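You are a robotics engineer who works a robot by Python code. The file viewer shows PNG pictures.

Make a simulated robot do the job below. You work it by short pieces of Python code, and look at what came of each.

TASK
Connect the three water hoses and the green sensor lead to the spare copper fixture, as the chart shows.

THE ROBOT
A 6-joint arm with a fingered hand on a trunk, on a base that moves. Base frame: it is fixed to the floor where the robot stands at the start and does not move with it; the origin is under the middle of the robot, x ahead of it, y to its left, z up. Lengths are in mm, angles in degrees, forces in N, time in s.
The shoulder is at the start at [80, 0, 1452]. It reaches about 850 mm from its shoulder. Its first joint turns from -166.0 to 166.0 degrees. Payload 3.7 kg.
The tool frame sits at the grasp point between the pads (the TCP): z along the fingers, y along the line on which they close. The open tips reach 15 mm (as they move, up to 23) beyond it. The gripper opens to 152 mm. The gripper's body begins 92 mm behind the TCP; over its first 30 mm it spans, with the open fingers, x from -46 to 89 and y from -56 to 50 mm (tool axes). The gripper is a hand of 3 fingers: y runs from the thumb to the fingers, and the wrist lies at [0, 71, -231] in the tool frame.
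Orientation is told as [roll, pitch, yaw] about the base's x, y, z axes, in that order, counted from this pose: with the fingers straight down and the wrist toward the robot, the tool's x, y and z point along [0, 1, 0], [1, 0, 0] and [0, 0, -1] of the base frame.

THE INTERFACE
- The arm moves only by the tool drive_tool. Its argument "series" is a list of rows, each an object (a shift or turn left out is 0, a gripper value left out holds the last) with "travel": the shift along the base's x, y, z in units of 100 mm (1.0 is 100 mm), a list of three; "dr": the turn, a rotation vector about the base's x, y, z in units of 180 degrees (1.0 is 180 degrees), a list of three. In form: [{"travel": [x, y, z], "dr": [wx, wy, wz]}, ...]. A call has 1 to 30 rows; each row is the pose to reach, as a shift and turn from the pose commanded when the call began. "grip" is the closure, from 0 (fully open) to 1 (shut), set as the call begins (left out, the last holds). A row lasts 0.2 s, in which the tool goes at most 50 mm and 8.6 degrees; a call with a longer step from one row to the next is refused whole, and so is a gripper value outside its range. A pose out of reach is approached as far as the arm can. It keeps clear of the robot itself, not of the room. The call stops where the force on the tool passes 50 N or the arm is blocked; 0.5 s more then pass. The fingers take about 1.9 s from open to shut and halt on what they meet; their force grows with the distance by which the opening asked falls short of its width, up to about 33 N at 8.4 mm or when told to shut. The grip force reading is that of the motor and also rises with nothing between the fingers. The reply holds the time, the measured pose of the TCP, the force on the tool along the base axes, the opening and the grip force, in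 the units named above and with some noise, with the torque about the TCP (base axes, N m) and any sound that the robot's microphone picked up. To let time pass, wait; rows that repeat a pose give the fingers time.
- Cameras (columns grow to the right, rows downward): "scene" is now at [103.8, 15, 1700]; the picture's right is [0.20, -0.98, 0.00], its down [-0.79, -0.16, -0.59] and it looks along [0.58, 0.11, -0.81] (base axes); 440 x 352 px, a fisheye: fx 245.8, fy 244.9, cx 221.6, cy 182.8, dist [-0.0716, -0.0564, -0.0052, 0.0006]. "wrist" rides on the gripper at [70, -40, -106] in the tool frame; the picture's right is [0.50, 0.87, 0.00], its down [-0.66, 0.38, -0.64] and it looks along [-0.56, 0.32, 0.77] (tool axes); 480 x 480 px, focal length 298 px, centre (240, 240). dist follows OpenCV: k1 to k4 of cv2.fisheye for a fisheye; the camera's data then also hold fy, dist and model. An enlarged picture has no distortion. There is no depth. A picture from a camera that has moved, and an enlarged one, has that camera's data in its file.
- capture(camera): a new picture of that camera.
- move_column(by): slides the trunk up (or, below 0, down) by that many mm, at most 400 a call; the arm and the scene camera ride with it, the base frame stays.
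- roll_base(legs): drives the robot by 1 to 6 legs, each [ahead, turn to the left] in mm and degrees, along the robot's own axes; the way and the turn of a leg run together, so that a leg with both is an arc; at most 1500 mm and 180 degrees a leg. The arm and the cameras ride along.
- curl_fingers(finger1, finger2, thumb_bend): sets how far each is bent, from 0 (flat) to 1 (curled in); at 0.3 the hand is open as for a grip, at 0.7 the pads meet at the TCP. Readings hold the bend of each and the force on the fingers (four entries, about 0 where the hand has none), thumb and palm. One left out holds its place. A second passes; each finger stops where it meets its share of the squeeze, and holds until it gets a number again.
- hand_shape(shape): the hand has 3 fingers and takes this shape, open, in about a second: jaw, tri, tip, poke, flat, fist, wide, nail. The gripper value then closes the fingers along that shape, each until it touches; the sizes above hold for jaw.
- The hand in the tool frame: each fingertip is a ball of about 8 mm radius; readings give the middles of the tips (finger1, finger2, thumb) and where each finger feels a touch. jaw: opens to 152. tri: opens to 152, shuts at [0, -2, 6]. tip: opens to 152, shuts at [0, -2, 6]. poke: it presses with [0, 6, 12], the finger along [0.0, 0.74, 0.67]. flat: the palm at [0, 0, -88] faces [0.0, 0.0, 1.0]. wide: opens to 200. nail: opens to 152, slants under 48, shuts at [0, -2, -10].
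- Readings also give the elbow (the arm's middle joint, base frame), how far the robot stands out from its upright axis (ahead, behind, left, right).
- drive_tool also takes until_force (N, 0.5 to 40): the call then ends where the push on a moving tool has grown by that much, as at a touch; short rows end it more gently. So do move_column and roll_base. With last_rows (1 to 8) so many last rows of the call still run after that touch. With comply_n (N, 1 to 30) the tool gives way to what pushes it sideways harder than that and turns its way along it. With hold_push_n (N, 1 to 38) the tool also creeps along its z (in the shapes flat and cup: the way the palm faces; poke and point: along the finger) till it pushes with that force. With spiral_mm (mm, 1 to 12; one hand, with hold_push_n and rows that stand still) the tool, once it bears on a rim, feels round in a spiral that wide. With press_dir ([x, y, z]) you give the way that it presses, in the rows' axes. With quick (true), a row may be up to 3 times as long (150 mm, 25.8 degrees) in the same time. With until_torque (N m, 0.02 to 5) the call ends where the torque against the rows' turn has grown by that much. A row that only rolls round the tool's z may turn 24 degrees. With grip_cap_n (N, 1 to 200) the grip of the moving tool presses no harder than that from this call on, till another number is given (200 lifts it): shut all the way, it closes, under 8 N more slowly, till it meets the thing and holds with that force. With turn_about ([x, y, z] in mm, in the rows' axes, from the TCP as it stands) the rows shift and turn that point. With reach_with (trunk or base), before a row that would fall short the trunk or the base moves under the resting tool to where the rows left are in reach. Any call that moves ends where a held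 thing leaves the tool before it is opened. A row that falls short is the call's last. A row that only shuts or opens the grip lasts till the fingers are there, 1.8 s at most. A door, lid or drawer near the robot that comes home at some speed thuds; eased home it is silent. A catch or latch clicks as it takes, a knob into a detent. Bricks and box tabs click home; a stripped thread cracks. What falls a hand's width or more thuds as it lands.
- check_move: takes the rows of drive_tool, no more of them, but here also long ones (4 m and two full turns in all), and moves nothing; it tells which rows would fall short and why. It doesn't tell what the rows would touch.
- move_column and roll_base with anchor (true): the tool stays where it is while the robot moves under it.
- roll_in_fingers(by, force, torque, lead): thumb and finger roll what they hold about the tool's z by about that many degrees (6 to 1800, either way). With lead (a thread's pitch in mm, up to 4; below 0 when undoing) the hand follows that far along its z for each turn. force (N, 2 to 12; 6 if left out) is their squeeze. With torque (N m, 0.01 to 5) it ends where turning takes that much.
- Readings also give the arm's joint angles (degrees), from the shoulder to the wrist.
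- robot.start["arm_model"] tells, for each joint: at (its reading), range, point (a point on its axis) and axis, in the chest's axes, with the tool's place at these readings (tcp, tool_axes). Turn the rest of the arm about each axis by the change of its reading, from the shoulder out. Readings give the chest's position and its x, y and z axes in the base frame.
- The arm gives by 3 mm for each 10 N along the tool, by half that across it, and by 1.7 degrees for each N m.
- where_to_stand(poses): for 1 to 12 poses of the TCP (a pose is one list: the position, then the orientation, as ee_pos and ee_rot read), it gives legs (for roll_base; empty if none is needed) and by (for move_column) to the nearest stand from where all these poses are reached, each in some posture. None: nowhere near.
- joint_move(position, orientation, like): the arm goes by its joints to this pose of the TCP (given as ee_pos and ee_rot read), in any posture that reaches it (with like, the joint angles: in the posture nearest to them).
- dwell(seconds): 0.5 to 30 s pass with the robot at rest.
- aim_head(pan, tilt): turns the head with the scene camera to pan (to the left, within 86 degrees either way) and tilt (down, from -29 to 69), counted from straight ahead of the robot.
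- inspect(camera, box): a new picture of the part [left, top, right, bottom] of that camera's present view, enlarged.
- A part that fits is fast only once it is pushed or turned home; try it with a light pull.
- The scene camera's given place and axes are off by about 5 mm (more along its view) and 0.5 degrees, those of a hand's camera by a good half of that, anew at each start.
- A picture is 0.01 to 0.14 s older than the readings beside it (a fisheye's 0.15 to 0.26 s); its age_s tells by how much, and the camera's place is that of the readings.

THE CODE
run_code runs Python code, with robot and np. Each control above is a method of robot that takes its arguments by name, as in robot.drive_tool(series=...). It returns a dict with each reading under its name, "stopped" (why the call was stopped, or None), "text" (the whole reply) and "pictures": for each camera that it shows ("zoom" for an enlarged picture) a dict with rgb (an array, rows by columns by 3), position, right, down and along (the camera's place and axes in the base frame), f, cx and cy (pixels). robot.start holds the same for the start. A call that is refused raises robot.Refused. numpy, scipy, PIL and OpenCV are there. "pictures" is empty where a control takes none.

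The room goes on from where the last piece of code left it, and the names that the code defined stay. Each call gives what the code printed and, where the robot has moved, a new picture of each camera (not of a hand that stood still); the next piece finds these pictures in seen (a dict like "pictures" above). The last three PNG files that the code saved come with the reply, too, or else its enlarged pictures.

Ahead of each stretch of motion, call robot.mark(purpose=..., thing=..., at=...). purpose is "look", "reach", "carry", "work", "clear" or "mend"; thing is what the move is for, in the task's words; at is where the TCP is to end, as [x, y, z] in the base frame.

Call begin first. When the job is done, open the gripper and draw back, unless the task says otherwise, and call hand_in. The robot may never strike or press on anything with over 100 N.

Request:
begin()

```text
The code runs in /workdir/runs/start0.
time: 0.0
ee_pos: [218.3, 449.5, 986.3]
ee_rot: [0.0, 0.1, 0.1]
contact_force: [0.4, 0.7, -0.6]
moment: [-0.01, 0.01, -0.02]
gripper_width: 151.9
grasp_force: 0.1
shape: jaw
bend: [0.3, 0.3, 0.3]
finger forces: [0.1, 0.1, 0.0, 0.1, 0.0, 0.1]
fingertips: [[72.9, 41.6, 6.8], [-73.1, 42.2, 5.8], [-0.1, -83.7, 6.1]]
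joint angles: [-65.0, 36.8, 0.0, 64.8, 39.9, -114.9, 78.0]
elbow: [179.5, 211.9, 1202.2]
trunk travel left (down, up): [-812.0, 28.0]
robot x, y, heading: [-1.7, -2.4, 0.1]
stands out: [346.0, 268.0, 545.0, 304.0]
chest position: [-0.9, 0.8, 1451.7]
chest axes: [[1.0, 0.0, 0.0], [0.0, 1.0, -0.0002], [0.0, 0.0002, 1.0]]
head pan, tilt: [11.3, 54.0]
at 0 s; pictures: scene, wrist
```

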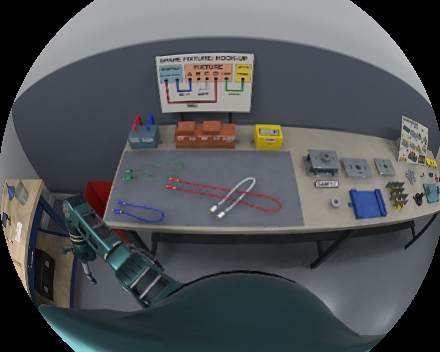

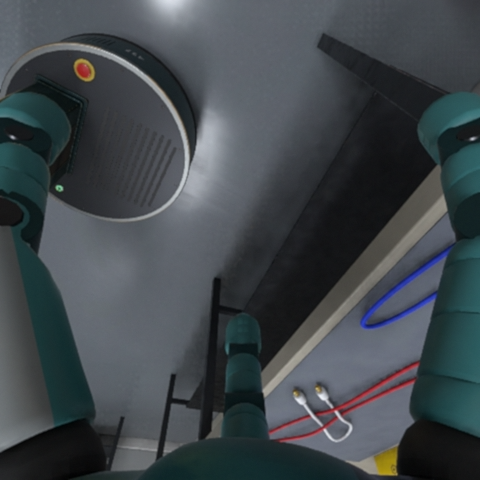

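```python
from PIL import Image
import cv2, json
def save(p,name):
    Image.fromarray(p['rgb']).save(name)
print({k:(v if k!='pictures' else list(v)) for k,v in robot.start.items()})
for i,b in enumerate([[150,45,260,120],[120,105,290,160],[105,150,310,230]]):
    r=robot.inspect(camera='scene',box=b)
    p=r['pictures']['zoom']
    print({k:v for k,v in p.items() if k!='rgb'},p['rgb'].shape)
    save(p,f'z{i}.png')
```

```text
{'stopped': None, 'text': 'time: 0.0\nee_pos: [218.3, 449.5, 986.3]\nee_rot: [0.0, 0.1, 0.1]\ncontact_force: [0.4, 0.7, -0.6]\nmoment: [-0.01, 0.01, -0.02]\ngripper_width: 151.9\ngrasp_force: 0.1\nshape: jaw\nbend: [0.3, 0.3, 0.3]\nfinger forces: [0.1, 0.1, 0.0, 0.1, 0.0, 0.1]\nfingertips: [[72.9, 41.6, 6.8], [-73.1, 42.2, 5.8], [-0.1, -83.7, 6.1]]\njoint angles: [-65.0, 36.8, 0.0, 64.8, 39.9, -114.9, 78.0]\nelbow: [179.5, 211.9, 1202.2]\ntrunk travel left (down, up): [-812.0, 28.0]\nrobot x, y, heading: [-1.7, -2.4, 0.1]\nstands out: [346.0, 268.0, 545.0, 304.0]\nchest position: [-0.9, 0.8, 1451.7]\nchest axes: [[1.0, 0.0, 0.0], [0.0, 1.0, -0.0002], [0.0, 0.0002, 1.0]]\nhead pan, tilt: [11.3, 54.0]', 'time': 0.0, 'ee_pos': [218.3, 449.5, 986.3], 'ee_rot': [0.0, 0.1, 0.1], 'contact_force': [0.4, 0.7, -0.6], 'moment': [-0.01, 0.01, -0.02], 'gripper_width': 151.9, 'grasp_force': 0.1, 'shape': 'jaw', 'bend': [0.3, 0.3, 0.3], 'finger forces': [0.1, 0.1, 0.0, 0.1, 0.0, 0.1], 'fingertips': [[72.9, 41.6, 6.8], [-73.1, 42.2, 5.8], [-0.1, -83.7, 6.1]], 'joint angles': [-65.0, 36.8, 0.0, 64.8, 39.9, -114.9, 78.0], 'elbow': [179.5, 211.9, 1202.2], 'trunk travel left (down, up)': [-812.0, 28.0], 'robot x, y, heading': [-1.7, -2.4, 0.1], 'stands out': [346.0, 268.0, 545.0, 304.0], 'chest position': [-0.9, 0.8, 1451.7], 'chest axes': [[1.0, 0.0, 0.0], [0.0, 1.0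, -0.0002], [0.0, 0.0002, 1.0]], 'head pan, tilt': [11.3, 54.0], 'pictures': ['scene', 'wrist'], 'arm_model': {'at': [-64.97, 36.77, 0.0, 64.84, 39.94, -114.87, 78.04], 'range': [[-164.0, 164.0], [-66.0, 124.0], [0.0, 0.0], [2.0, 147.0], [-164.0, 164.0], [-115.0, 55.0], [-172.0, 172.0]], 'point': [[80.0, -0.2, 98.3], [80.0, -0.2, 0.1], [105.9, 55.3, -82.0], [178.3, 210.4, -252.3], [216.0, 291.1, -269.8], [289.8, 449.0, -234.0], [244.8, 449.0, -287.6]], 'axis': [[0.0, 0.0002, -1.0], [0.9061, -0.4231, -0.0001], [0.0, 0.0, 0.0], [0.9061, -0.4231, -0.0001], [0.4144, 0.8875, 0.2014], [0.7494, -0.2072, -0.6289], [-0.6428, 0.0001, -0.766]], 'slides': [False, False, False, False, False, False, False], 'tcp': [219.1, 449.1, -464.5], 'tool_axes': [[0.0001, 1.0, 0.0001], [1.0, -0.0001, 0.0], [0.0, 0.0001, -1.0]]}}
{'position': array([ 103.8,   15. , 1700. ]), 'right': array([ 1.953e-01, -9.807e-01,  2.000e-04]), 'down': array([-0.7934, -0.1581, -0.5879]), 'along': array([ 0.5766,  0.1147, -0.809 ]), 'f': 810.2, 'cx': 290.1, 'cy': 607.0, 'age_s': 0.229} (440, 440, 3)
{'position': array([ 103.8,   15. , 1700. ]), 'right': array([ 1.953e-01, -9.807e-01,  2.000e-04]), 'down': array([-0.7934, -0.1581, -0.5879]), 'along': array([ 0.5766,  0.1147, -0.809 ]), 'f': 571.4, 'cx': 267.9, 'cy': 349.6, 'age_s': 0.229} (440, 440, 3)
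{'position': array([ 103.8,   15. , 1700. ]), 'right': array([ 1.953e-01, -9.807e-01,  2.000e-04]), 'down': array([-0.7934, -0.1581, -0.5879]), 'along': array([ 0.5766,  0.1147, -0.809 ]), 'f': 476.5, 'cx': 255.3, 'cy': 203.6, 'age_s': 0.229} (440, 440, 3)
at 0 s; pictures: z0.png, z1.png, z2.png
```

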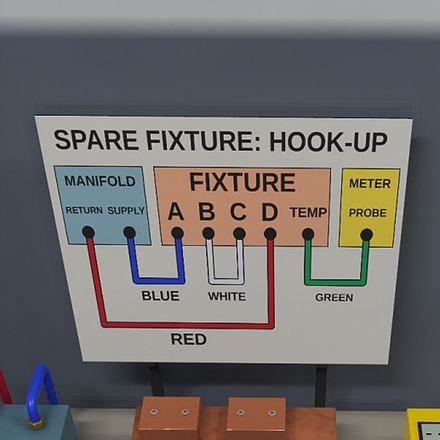

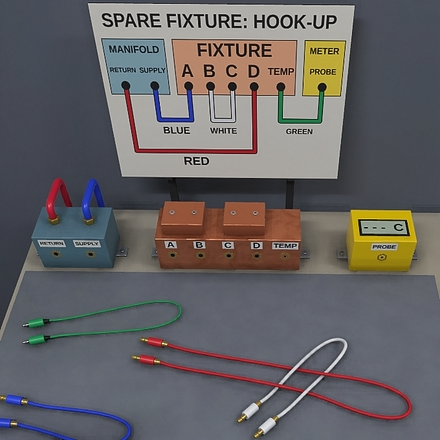

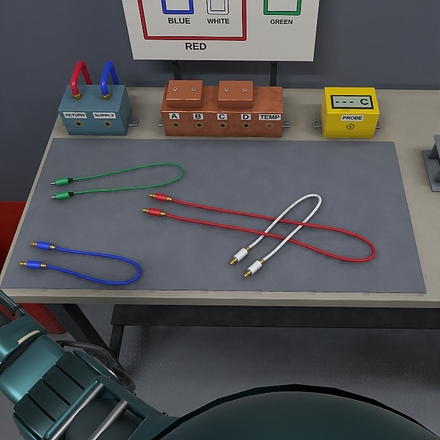

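```python
Z={}
def zoom(name,b,cam='scene',up=2):
    r=robot.inspect(camera=cam,box=b)
    p=r['pictures']['zoom']
    Z[name]=p
    im=Image.fromarray(p['rgb'])
    im=im.resize((im.width*up,im.height*up),Image.BICUBIC)
    im.save(name+'.png')
    print(name,{k:v for k,v in p.items() if k!='rgb'},p['rgb'].shape)
    return p
zoom('man',[122,110,172,160]);zoom('fix',[172,105,242,160]);zoom('met',[245,110,295,160]);
```

```text
man {'position': array([ 103.8,   15. , 1700. ]), 'right': array([ 1.953e-01, -9.807e-01,  2.000e-04]), 'down': array([-0.7934, -0.1581, -0.5879]), 'along': array([ 0.5766,  0.1147, -0.809 ]), 'f': 1641.4, 'cx': 762.3, 'cy': 572.3, 'age_s': 0.229} (440, 440, 3)
fix {'position': array([ 103.8,   15. , 1700. ]), 'right': array([ 1.953e-01, -9.807e-01,  2.000e-04]), 'down': array([-0.7934, -0.1581, -0.5879]), 'along': array([ 0.5766,  0.1147, -0.809 ]), 'f': 1459.4, 'cx': 312.8, 'cy': 534.6, 'age_s': 0.229} (440, 440, 3)
met {'position': array([ 103.8,   15. , 1700. ]), 'right': array([ 1.953e-01, -9.807e-01,  2.000e-04]), 'down': array([-0.7934, -0.1581, -0.5879]), 'along': array([ 0.5766,  0.1147, -0.809 ]), 'f': 1641.4, 'cx': -123.9, 'cy': 561.0, 'age_s': 0.229} (440, 440, 3)
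at 0 s; pictures: man.png, fix.png, met.png
```

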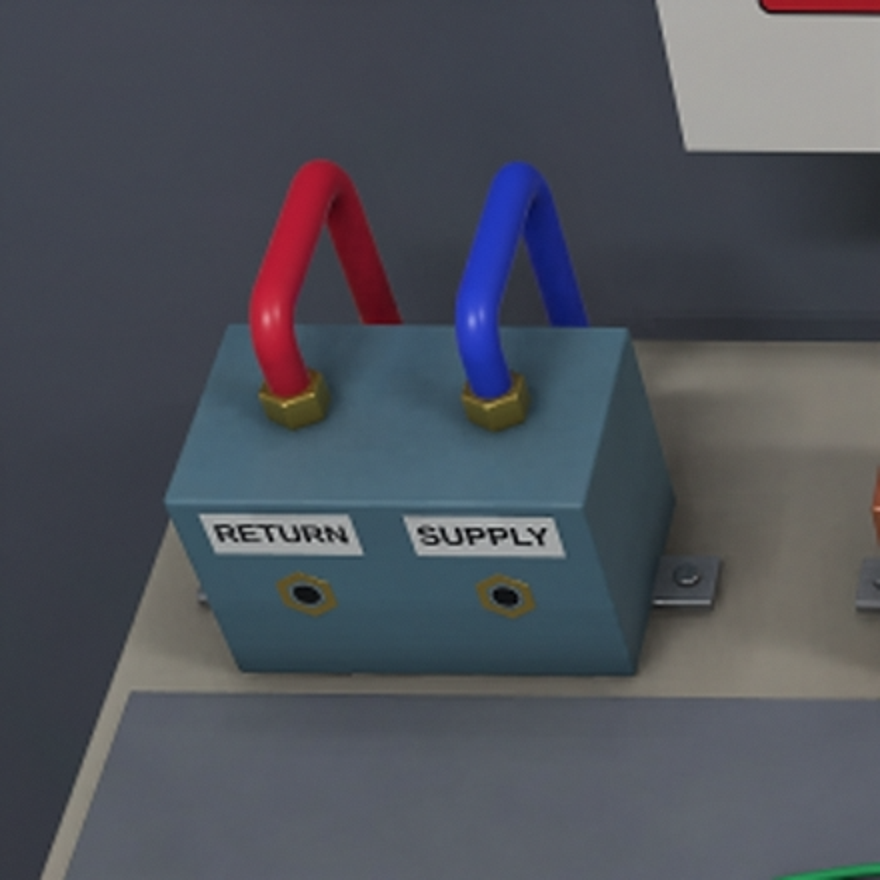

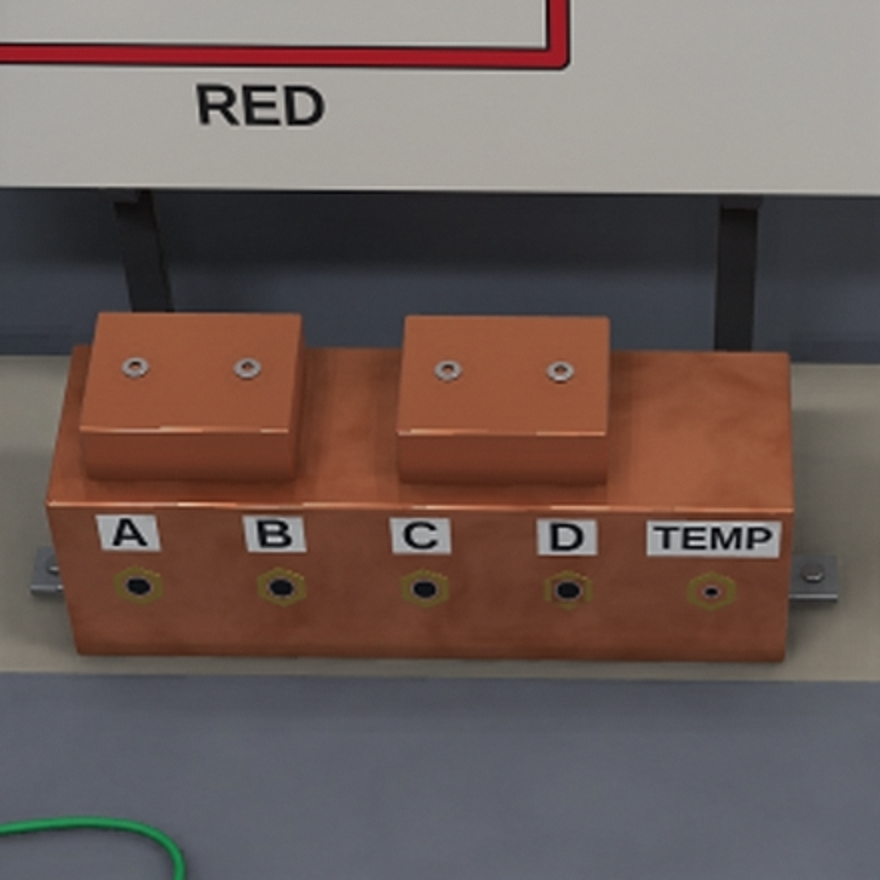

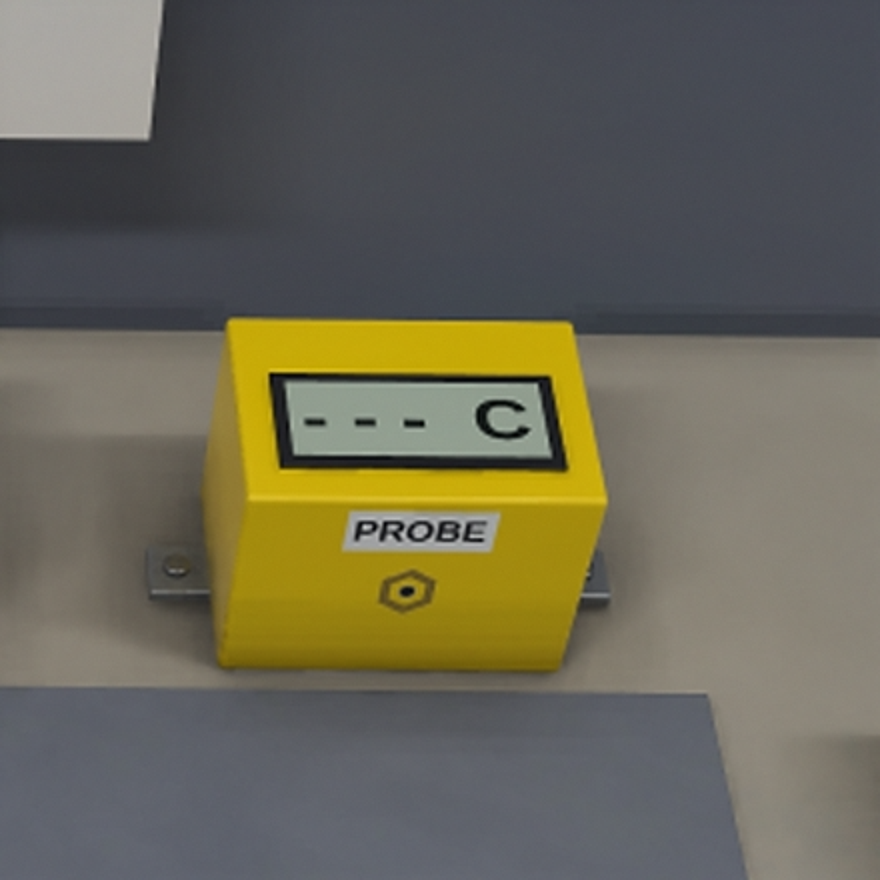

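```python
zoom('gr',[115,155,195,200]);zoom('bl',[108,190,168,230]);zoom('wh',[200,170,260,230]);
```

```text
gr {'position': array([ 103.8,   15. , 1700. ]), 'right': array([ 1.953e-01, -9.807e-01,  2.000e-04]), 'down': array([-0.7934, -0.1581, -0.5879]), 'along': array([ 0.5766,  0.1147, -0.809 ]), 'f': 1200.7, 'cx': 570.1, 'cy': 248.6, 'age_s': 0.229} (440, 440, 3)
bl {'position': array([ 103.8,   15. , 1700. ]), 'right': array([ 1.953e-01, -9.807e-01,  2.000e-04]), 'down': array([-0.7934, -0.1581, -0.5879]), 'along': array([ 0.5766,  0.1147, -0.809 ]), 'f': 1484.2, 'cx': 770.3, 'cy': 36.8, 'age_s': 0.229} (440, 440, 3)
wh {'position': array([ 103.8,   15. , 1700. ]), 'right': array([ 1.953e-01, -9.807e-01,  2.000e-04]), 'down': array([-0.7934, -0.1581, -0.5879]), 'along': array([ 0.5766,  0.1147, -0.809 ]), 'f': 1641.4, 'cx': 161.8, 'cy': 101.3, 'age_s': 0.229} (440, 440, 3)
at 0 s; pictures: gr.png, bl.png, wh.png
```

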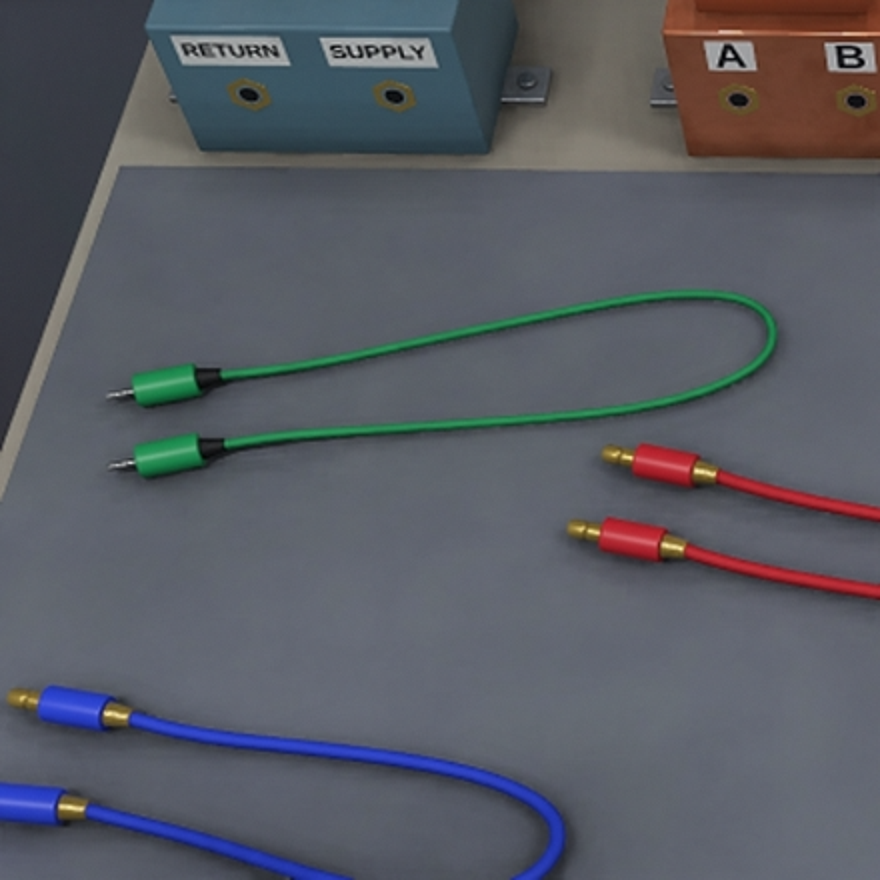

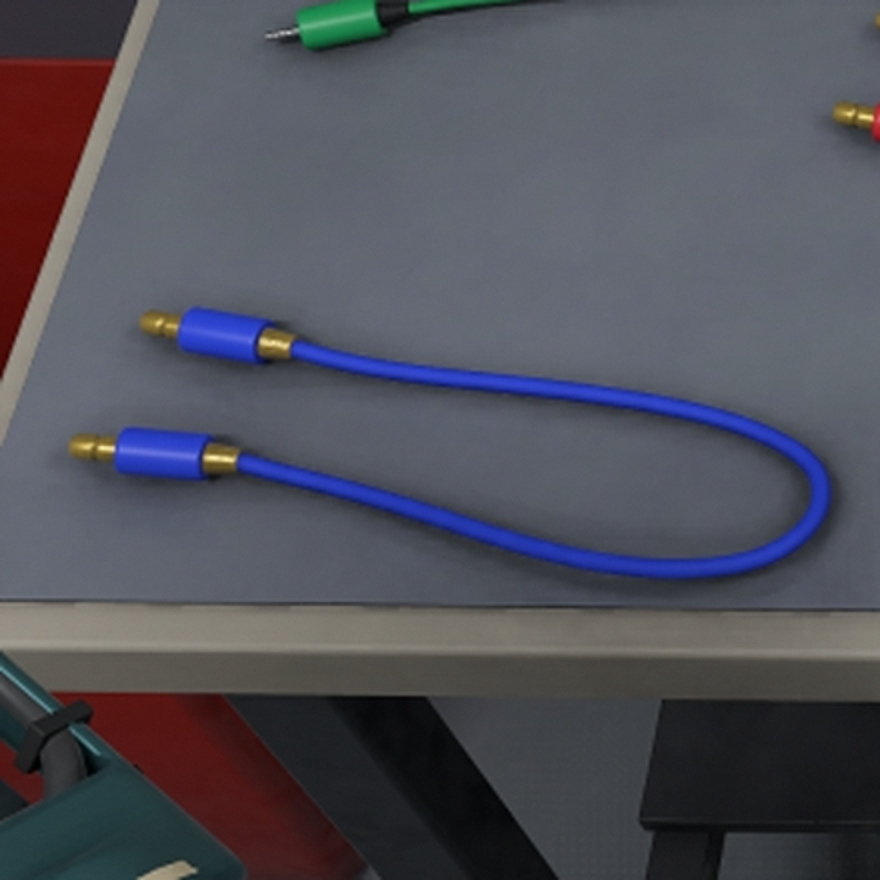

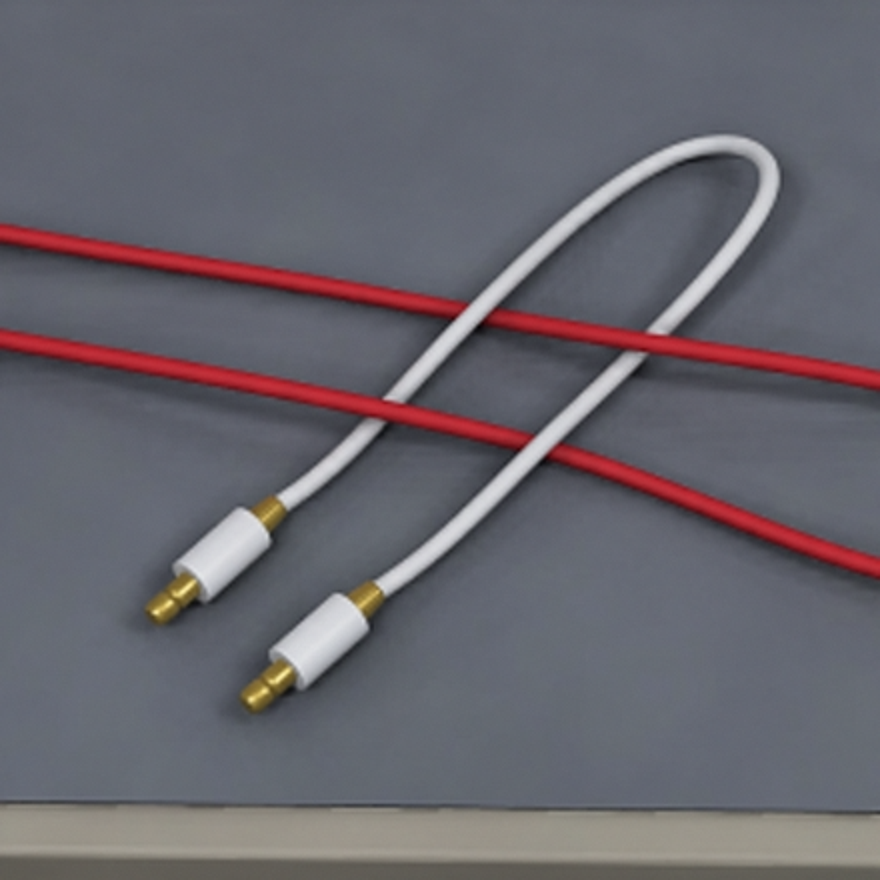

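```python
zoom('w_wh',[275,365,365,455],'wrist');zoom('w_bl',[345,230,465,350],'wrist');zoom('wh2',[205,195,241,231]);
```

```text
w_wh {'position': array([ 178.8,  519.3, 1094.3]), 'right': array([0.8661, 0.5   , 0.0014]), 'down': array([ 0.382 , -0.6635,  0.6434]), 'along': array([ 0.3226, -0.5566, -0.7656]), 'f': 1588.7, 'cx': -186.7, 'cy': -666.7, 'age_s': 0.022} (480, 480, 3)
w_bl {'position': array([ 178.8,  519.3, 1094.3]), 'right': array([0.8661, 0.5   , 0.0014]), 'down': array([ 0.382 , -0.6635,  0.6434]), 'along': array([ 0.3226, -0.5566, -0.7656]), 'f': 1191.5, 'cx': -420.0, 'cy': 40.0, 'age_s': 0.022} (480, 480, 3)
wh2 {'position': array([ 103.8,   15. , 1700. ]), 'right': array([ 1.953e-01, -9.807e-01,  2.000e-04]), 'down': array([-0.7934, -0.1581, -0.5879]), 'along': array([ 0.5766,  0.1147, -0.809 ]), 'f': 1641.4, 'cx': 210.5, 'cy': 14.3, 'age_s': 0.229} (440, 440, 3)
at 0 s; pictures: w_wh.png, w_bl.png, wh2.png
```

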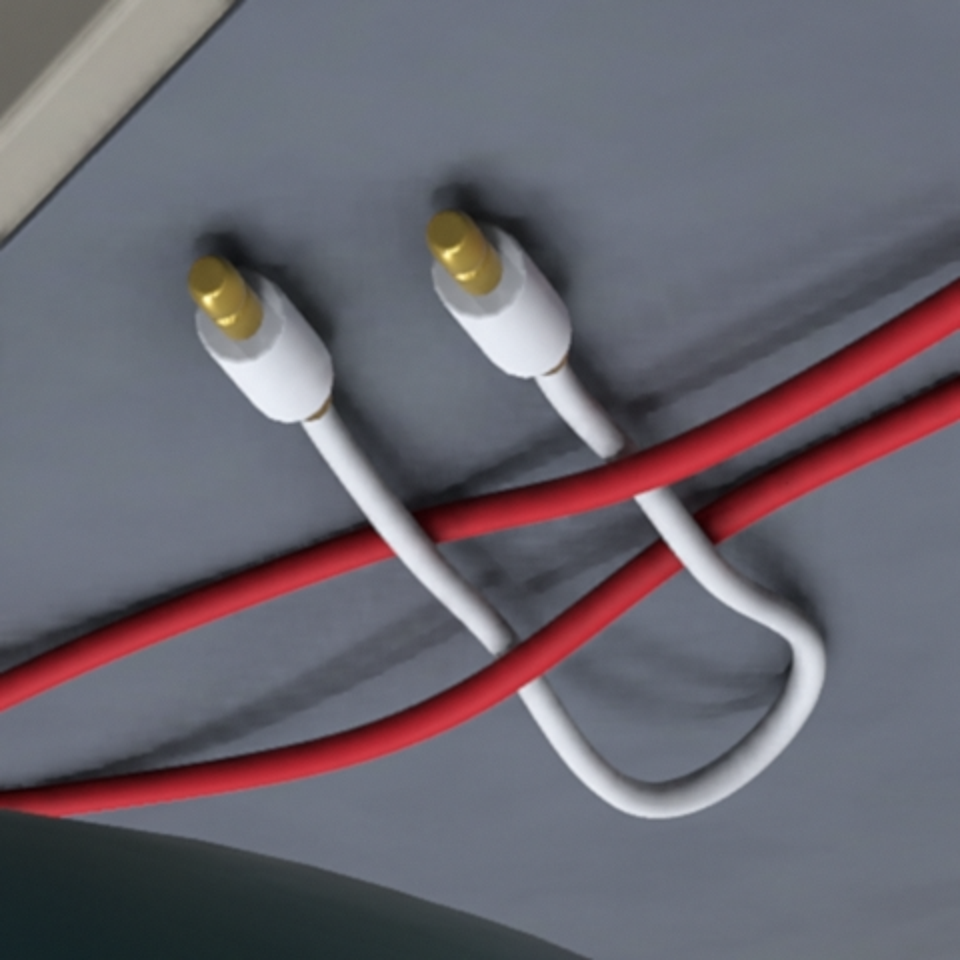

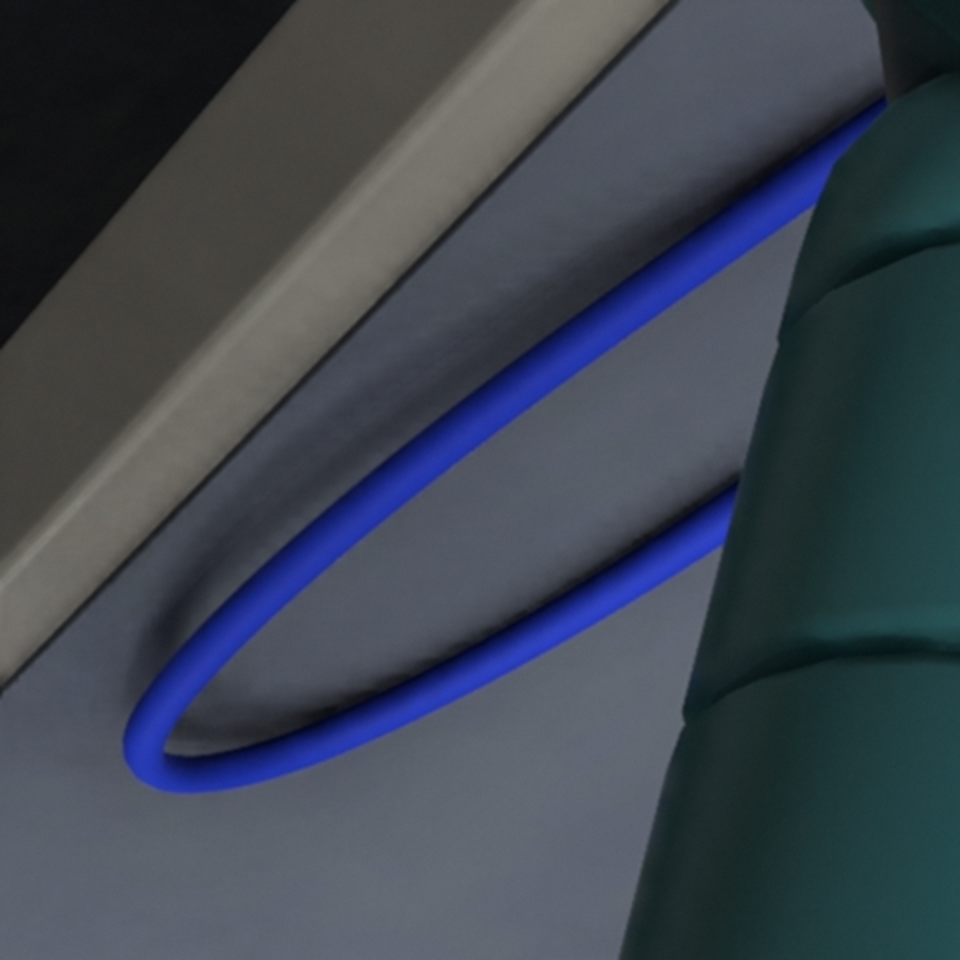

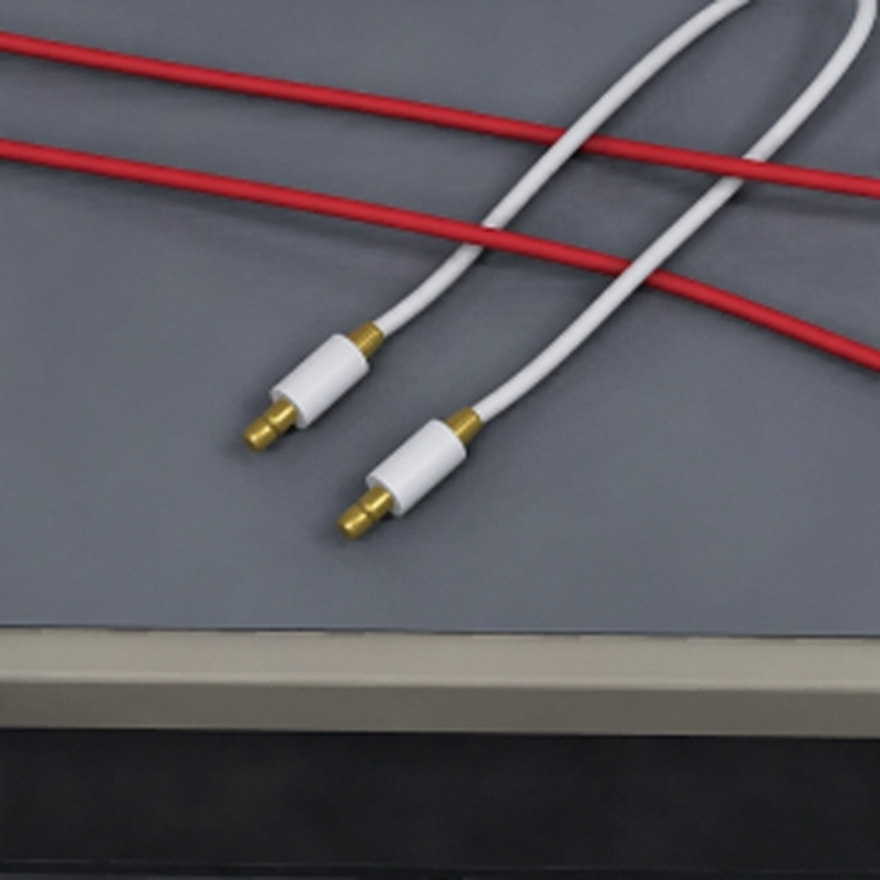

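```python
def ray(p,u,v,up=2):
    if isinstance(p,str): p=Z[p]
    u=(u+0.5)/up-0.5; v=(v+0.5)/up-0.5
    d=np.array(p['along'])+np.array(p['right'])*(u-p['cx'])/p['f']+np.array(p['down'])*(v-p['cy'])/p['f']
    return np.array(p['position'],float),d/np.linalg.norm(d)
def tri(*rays):
    A=np.zeros((3,3));b=np.zeros(3)
    for o,d in rays:
        M=np.eye(3)-np.outer(d,d);A+=M;b+=M@o
    x=np.linalg.solve(A,b)
    return x,[float(np.linalg.norm(np.cross(x-o,d))) for o,d in rays]
def onz(r,z):
    o,d=r;return o+d*(z-o[2])/d[2]
def onplane(r,p0,n):
    o,d=r;return o+d*((np.array(p0)-o)@n)/(d@n)
np.set_printoptions(precision=1,suppress=True)
print(tri(ray('wh2',254,441),ray('w_wh',445,231)))
print(tri(ray('wh2',348,529),ray('w_wh',207,276)))
print(tri(ray('wh2',492,236),ray('w_wh',630,470)))
for z in [830,840,850,860,870]:
    print(z,onz(ray('wh2',0,627),z),onz(ray('wh2',879,638),z),onz(ray('w_wh',0,247),z),onz(ray('w_bl',0,692),z),onz(ray('w_bl',675,0),z))
```

```text
(array([539.3, 149.9, 874.9]), [1.0816470750626905, 1.0816470750624405])
(array([517.6, 118. , 874.4]), [1.0055629597575955, 1.005562959757334])
(array([621.2,  96.7, 876.1]), [0.48335544612889275, 0.48335544612878456])
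830 [490.3 216.2 830. ] [536.6 -33.6 830. ] [543.2  28.2 830. ] [498.5 276.7 830. ] [467.9 446.6 830. ]
840 [485.9 213.9 840. ] [531.6 -33.1 840. ] [529.4  46.8 840. ] [486.4 285.9 840. ] [456.9 449.3 840. ]
850 [481.5 211.5 850. ] [526.6 -32.5 850. ] [515.6  65.4 850. ] [474.3 295.1 850. ] [446.  452.1 850. ]
860 [477.  209.2 860. ] [521.6 -31.9 860. ] [501.8  83.9 860. ] [462.2 304.2 860. ] [435.1 454.8 860. ]
870 [472.6 206.9 870. ] [516.7 -31.4 870. ] [488.  102.5 870. ] [450.1 313.4 870. ] [424.1 457.6 870. ]
at 0 s; pictures: none, as the robot has not moved
```

```python
zt=864
c={}
for n,(im,u,v) in dict(manL=('man',241,671),manR=('man',636,675),fixL=('fix',78,654),fixR=('fix',785,661),metL=('met',219,667),metR=('met',560,671),matL=('man',131,691),matR=('met',708,694)).items():
    c[n]=onz(ray(im,u,v),zt);print(n,c[n])
d=c['metR']-c['manL'];th=np.degrees(np.arctan2(d[0],-d[1]));print(th)
d=c['matR']-c['matL'];print(np.degrees(np.arctan2(d[0],-d[1])))
th=np.radians(10.4)
N=np.array([np.cos(th),np.sin(th),0]);L=np.array([-np.sin(th),np.cos(th),0]);UP=np.array([0,0,1.])
def bc(p): return np.array([p@N,p@L,p[2]])
for n in c: print(n,bc(c[n]))
p0=np.mean([c[k] for k in ['manL','manR','fixL','fixR','metL','metR']],0)
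ports={}
for n,(im,u,v) in dict(RET=('man',307,594),SUP=('man',506,596),A=('fix',138,586),B=('fix',281,587),C=('fix',425,589),D=('fix',568,590),TEMP=('fix',711,592),PROBE=('met',407,591),top1=('man',166,501),top2=('man',583,505),top3=('fix',48,503),top4=('fix',794,511),top5=('met',247,498),top6=('met',606,501)).items():
    ports[n]=onplane(ray(im,u,v),p0,N);print(n,ports[n],bc(ports[n]))
pl={}
for n,(im,pts) in dict(g1=('gr',[(107,396),(135,390),(198,380),(222,377)]),g2=('gr',[(109,466),(137,461),(201,450),(225,445)]),r1=('gr',[(602,453),(634,460),(696,471),(718,476)]),r2=('gr',[(567,528),(601,534),(663,545),(686,549)]),b1=('bl',[(141,321),(183,329),(264,341),(293,347)]),b2=('bl',[(69,445),(119,450),(207,457),(239,460)]),w1=('wh2',[(254,441),(289,411),(352,351),(379,329)]),w2=('wh2',[(348,529),(384,498),(449,437),(477,415)])).items():
    P=np.array([onz(ray(im,u,v),874.5) for u,v in pts]);pl[n]=P
    a=P[0]-P[3]
    print(n,'mid',(P[1]+P[2])/2,bc((P[1]+P[2])/2),'yaw',np.degrees(np.arctan2(a[1],a[0])).round(1),np.linalg.norm(np.diff(P,axis=0),axis=1))
```

```text
manL [813.5 616.6 864. ]
manR [838.8 479.7 864. ]
fixL [856.4 385.4 864. ]
fixR [907.2 111.  864. ]
metL [924.9  11.9 864. ]
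metR [ 946.3 -105.2  864. ]
matL [797.  650.3 864. ]
matR [ 945.3 -156.3  864. ]
10.421594147943395
10.418828581941955
manL [911.5 459.6 864. ]
manR [911.7 320.4 864. ]
fixL [911.9 224.5 864. ]
fixR [912.3 -54.6 864. ]
metL [ 911.9 -155.2  864. ]
metR [ 911.7 -274.3  864. ]
matL [901.3 495.7 864. ]
matR [ 901.5 -324.4  864. ]
RET [820.1 582.7 901.6] [911.8 425.1 901.6]
SUP [832.4 515.5 901.7] [911.8 356.8 901.7]
A [861.5 357.  901.7] [911.8 195.7 901.7]
B [871.5 302.9 902. ] [911.8 140.6 902. ]
C [881.4 248.5 901.7] [911.8  85.3 901.7]
D [891.4 194.4 902. ] [911.8  30.3 902. ]
TEMP [901.3 140.5 901.8] [911.8 -24.5 901.8]
PROBE [935.6 -46.7 902. ] [ 911.8 -214.8  902. ]
top1 [813.9 616.5 943.8] [911.8 459.4 943.8]
top2 [839.  479.9 943.9] [911.8 320.5 943.9]
top3 [856.5 384.4 944.1] [911.8 223.5 944.1]
top4 [906.7 111.1 944.1] [911.8 -54.4 944.1]
top5 [924.9  11.9 943.8] [ 911.8 -155.3  943.8]
top6 [ 946.2 -104.5  944.2] [ 911.8 -273.6  944.2]
g1 mid [668.5 564.2 874.5] [759.4 434.3 874.5] yaw 113.8 [11.9 27.  10.3]
g2 mid [632.5 546.5 874.5] [720.7 423.4 874.5] yaw 114.7 [11.7 26.8 10.1]
r1 mid [669.  335.6 874.5] [718.6 209.3 874.5] yaw 87.7 [14.7 27.9 10.1]
r2 mid [629.2 337.1 874.5] [679.7 218.  874.5] yaw 89.4 [15.  27.3 10.1]
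b1 mid [506.8 529.2 874.5] [594.  429.  874.5] yaw 90.6 [14.7 27.7 10.2]
b2 mid [462.8 528.3 874.5] [550.5 436.1 874.5] yaw 95.7 [16.4 28.5 10.4]
w1 mid [563.5 136.1 874.5] [578.8  32.1 874.5] yaw 147.6 [13.8 26.7 10.7]
w2 mid [541.4 103.4 874.5] [551.1   4.  874.5] yaw 146.2 [14.  26.8 10.8]
at 0 s; pictures: none, as the robot has not moved
```

```python
zoom('hand',[50,185,160,295]);zoom('hand2',[60,235,115,290]);zoom('wall',[0,0,480,480],'wrist');
```

```text
hand {'position': array([ 103.8,   15. , 1700. ]), 'right': array([ 0.2, -1. ,  0. ]), 'down': array([-0.8, -0.2, -0.6]), 'along': array([ 0.6,  0.1, -0.8]), 'f': 498.6, 'cx': 568.1, 'cy': 30.9, 'age_s': 0.229} (440, 440, 3)
hand2 {'position': array([ 103.8,   15. , 1700. ]), 'right': array([ 0.2, -1. ,  0. ]), 'down': array([-0.8, -0.2, -0.6]), 'along': array([ 0.6,  0.1, -0.8]), 'f': 889.8, 'cx': 869.1, 'cy': -175.0, 'age_s': 0.229} (440, 440, 3)
wall {'position': array([ 178.8,  519.3, 1094.3]), 'right': array([0.9, 0.5, 0. ]), 'down': array([ 0.4, -0.7,  0.6]), 'along': array([ 0.3, -0.6, -0.8]), 'f': 297.9, 'cx': 240.0, 'cy': 240.0, 'age_s': 0.022} (480, 480, 3)
at 0 s; pictures: hand.png, hand2.png, wall.png
```

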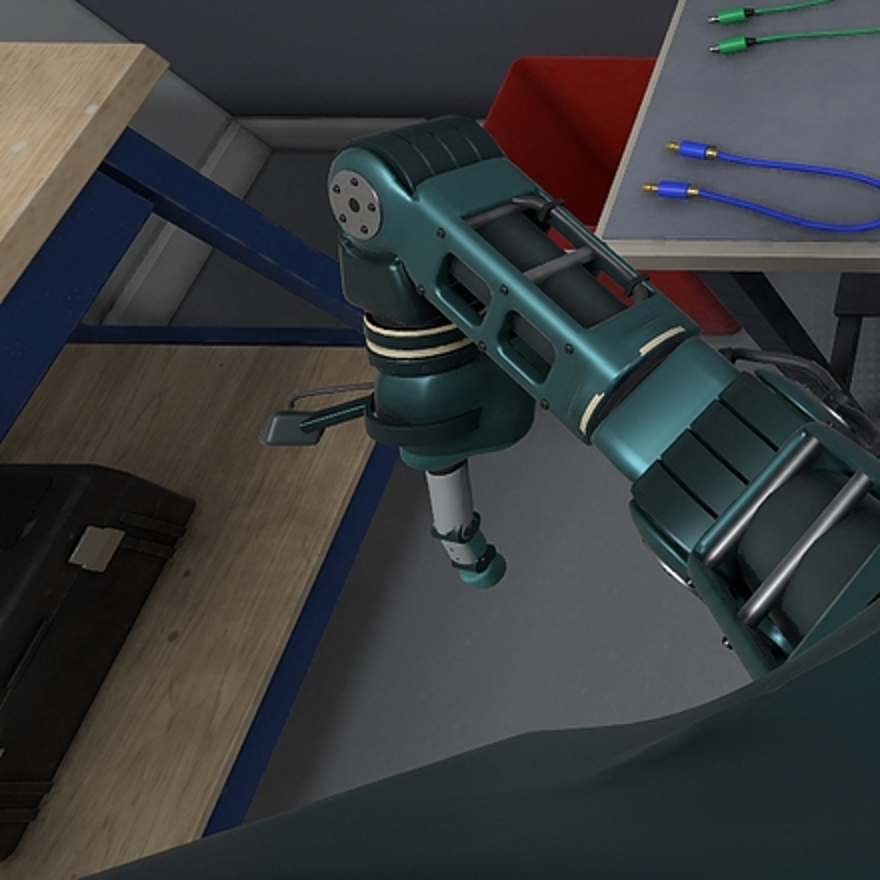

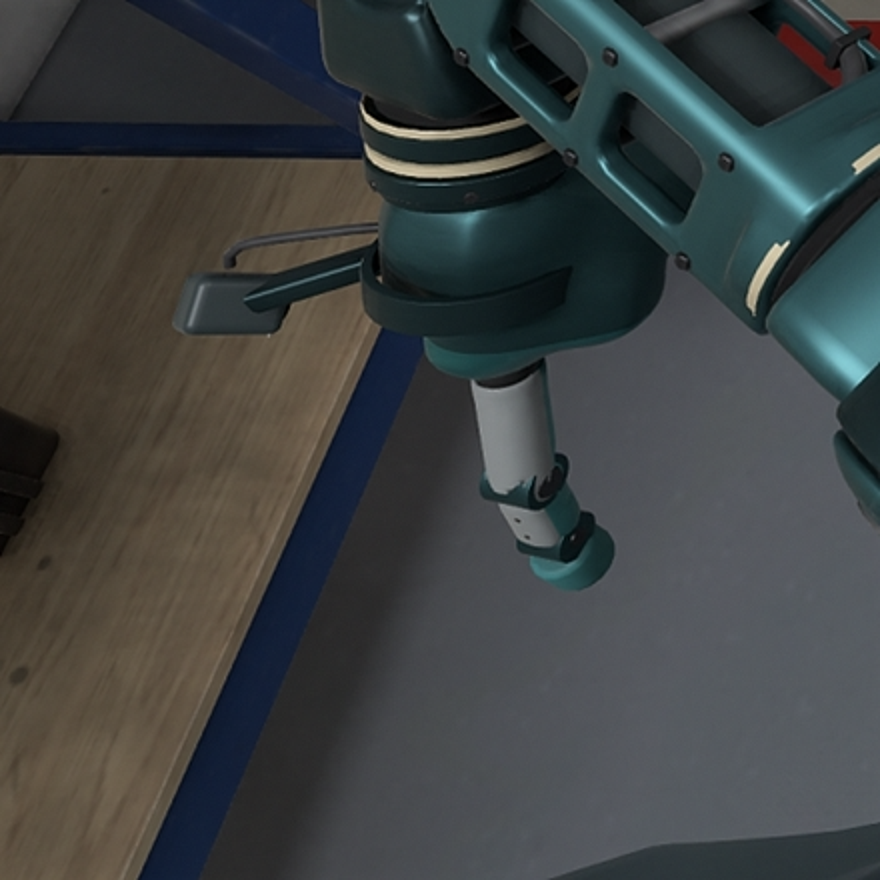

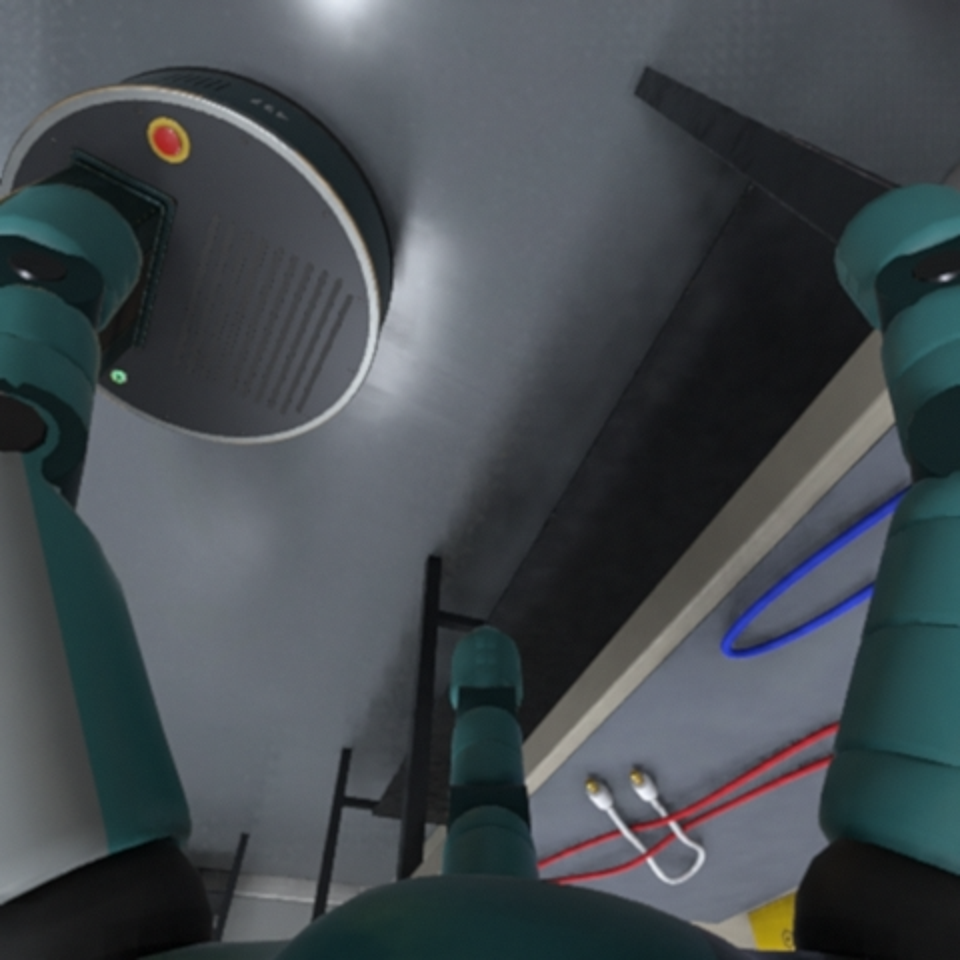

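```python
from scipy.spatial.transform import Rotation as Rot
from scipy.optimize import least_squares
AM=robot.start['arm_model']
Q0=np.array(AM['at']);PT=np.array(AM['point']);AX=np.array(AM['axis']);RG=np.array(AM['range'])
T0=np.array(AM['tcp']);R0m=np.array(AM['tool_axes']).T
J=[0,1,3,4,5,6]
def fk(q,allp=False):
    R=np.eye(3);t=np.zeros(3);pts=[]
    for i in J:
        pts.append(R@PT[i]+t)
        Ri=Rot.from_rotvec(AX[i]/np.linalg.norm(AX[i])*np.radians(q[i]-Q0[i])).as_matrix()
        t=R@(PT[i]-Ri@PT[i])+t;R=R@Ri
    if allp: return R@T0+t,R@R0m,pts
    return R@T0+t,R@R0m
def ik(p,R,q0):
    def f(x):
        q=np.zeros(7);q[J]=x
        a,b=fk(q)
        return np.r_[(a-p),200*Rot.from_matrix(b@R.T).as_rotvec()]
    s=least_squares(f,np.clip(np.array(q0)[J],RG[J,0]+.01,RG[J,1]-.01),bounds=(RG[J,0],RG[J,1]),max_nfev=40)
    q=np.zeros(7);q[J]=s.x
    return q,np.linalg.norm(s.fun)
RB=np.array([[0,1,0],[1,0,0],[0,0,-1.]]).T
def Rz(d): return Rot.from_euler('z',d,degrees=True).as_matrix()
def Ry(d): return Rot.from_euler('y',d,degrees=True).as_matrix()
def graspR(head,lean,phi):
    # phi: azimuth in tool xy of the direction that points to the nose
    return Rz(head)@Ry(-lean)@RB@Rz(90-phi)
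print(graspR(0,30,150)@np.array([np.cos(np.radians(150)),np.sin(np.radians(150)),0]),graspR(0,30,150)[:,2])
for nm,u,v in [('foot tip',640,85),('foot2 tip',433,558),('foot3',346,750)]:
    print(nm,bc(onz(ray('wall',u,v),20)))
print(np.linalg.norm(PT[3]-PT[1]),np.linalg.norm(PT[5]-PT[3]))
zoom('under',[100,215,340,300]);zoom('all',[20,60,420,330]);
```

```text
[ 0.9 -0.   0.5] [ 0.5  0.  -0.9]
foot tip [539.1 445.2  20. ]
foot2 tip [ 545.3 -665.5   20. ]
foot3 [  540.9 -1801.4    20. ]
343.10495478788994 264.0020833251132
under {'position': array([ 103.8,   15. , 1700. ]), 'right': array([ 0.2, -1. ,  0. ]), 'down': array([-0.8, -0.2, -0.6]), 'along': array([ 0.6,  0.1, -0.8]), 'f': 349.9, 'cx': 223.8, 'cy': 88.3, 'age_s': 0.229} (440, 440, 3)
all {'position': array([ 103.8,   15. , 1700. ]), 'right': array([ 0.2, -1. ,  0. ]), 'down': array([-0.8, -0.2, -0.6]), 'along': array([ 0.6,  0.1, -0.8]), 'f': 102.6, 'cx': 219.8, 'cy': 219.8, 'age_s': 0.229} (440, 440, 3)
at 0 s; pictures: under.png, all.png
```

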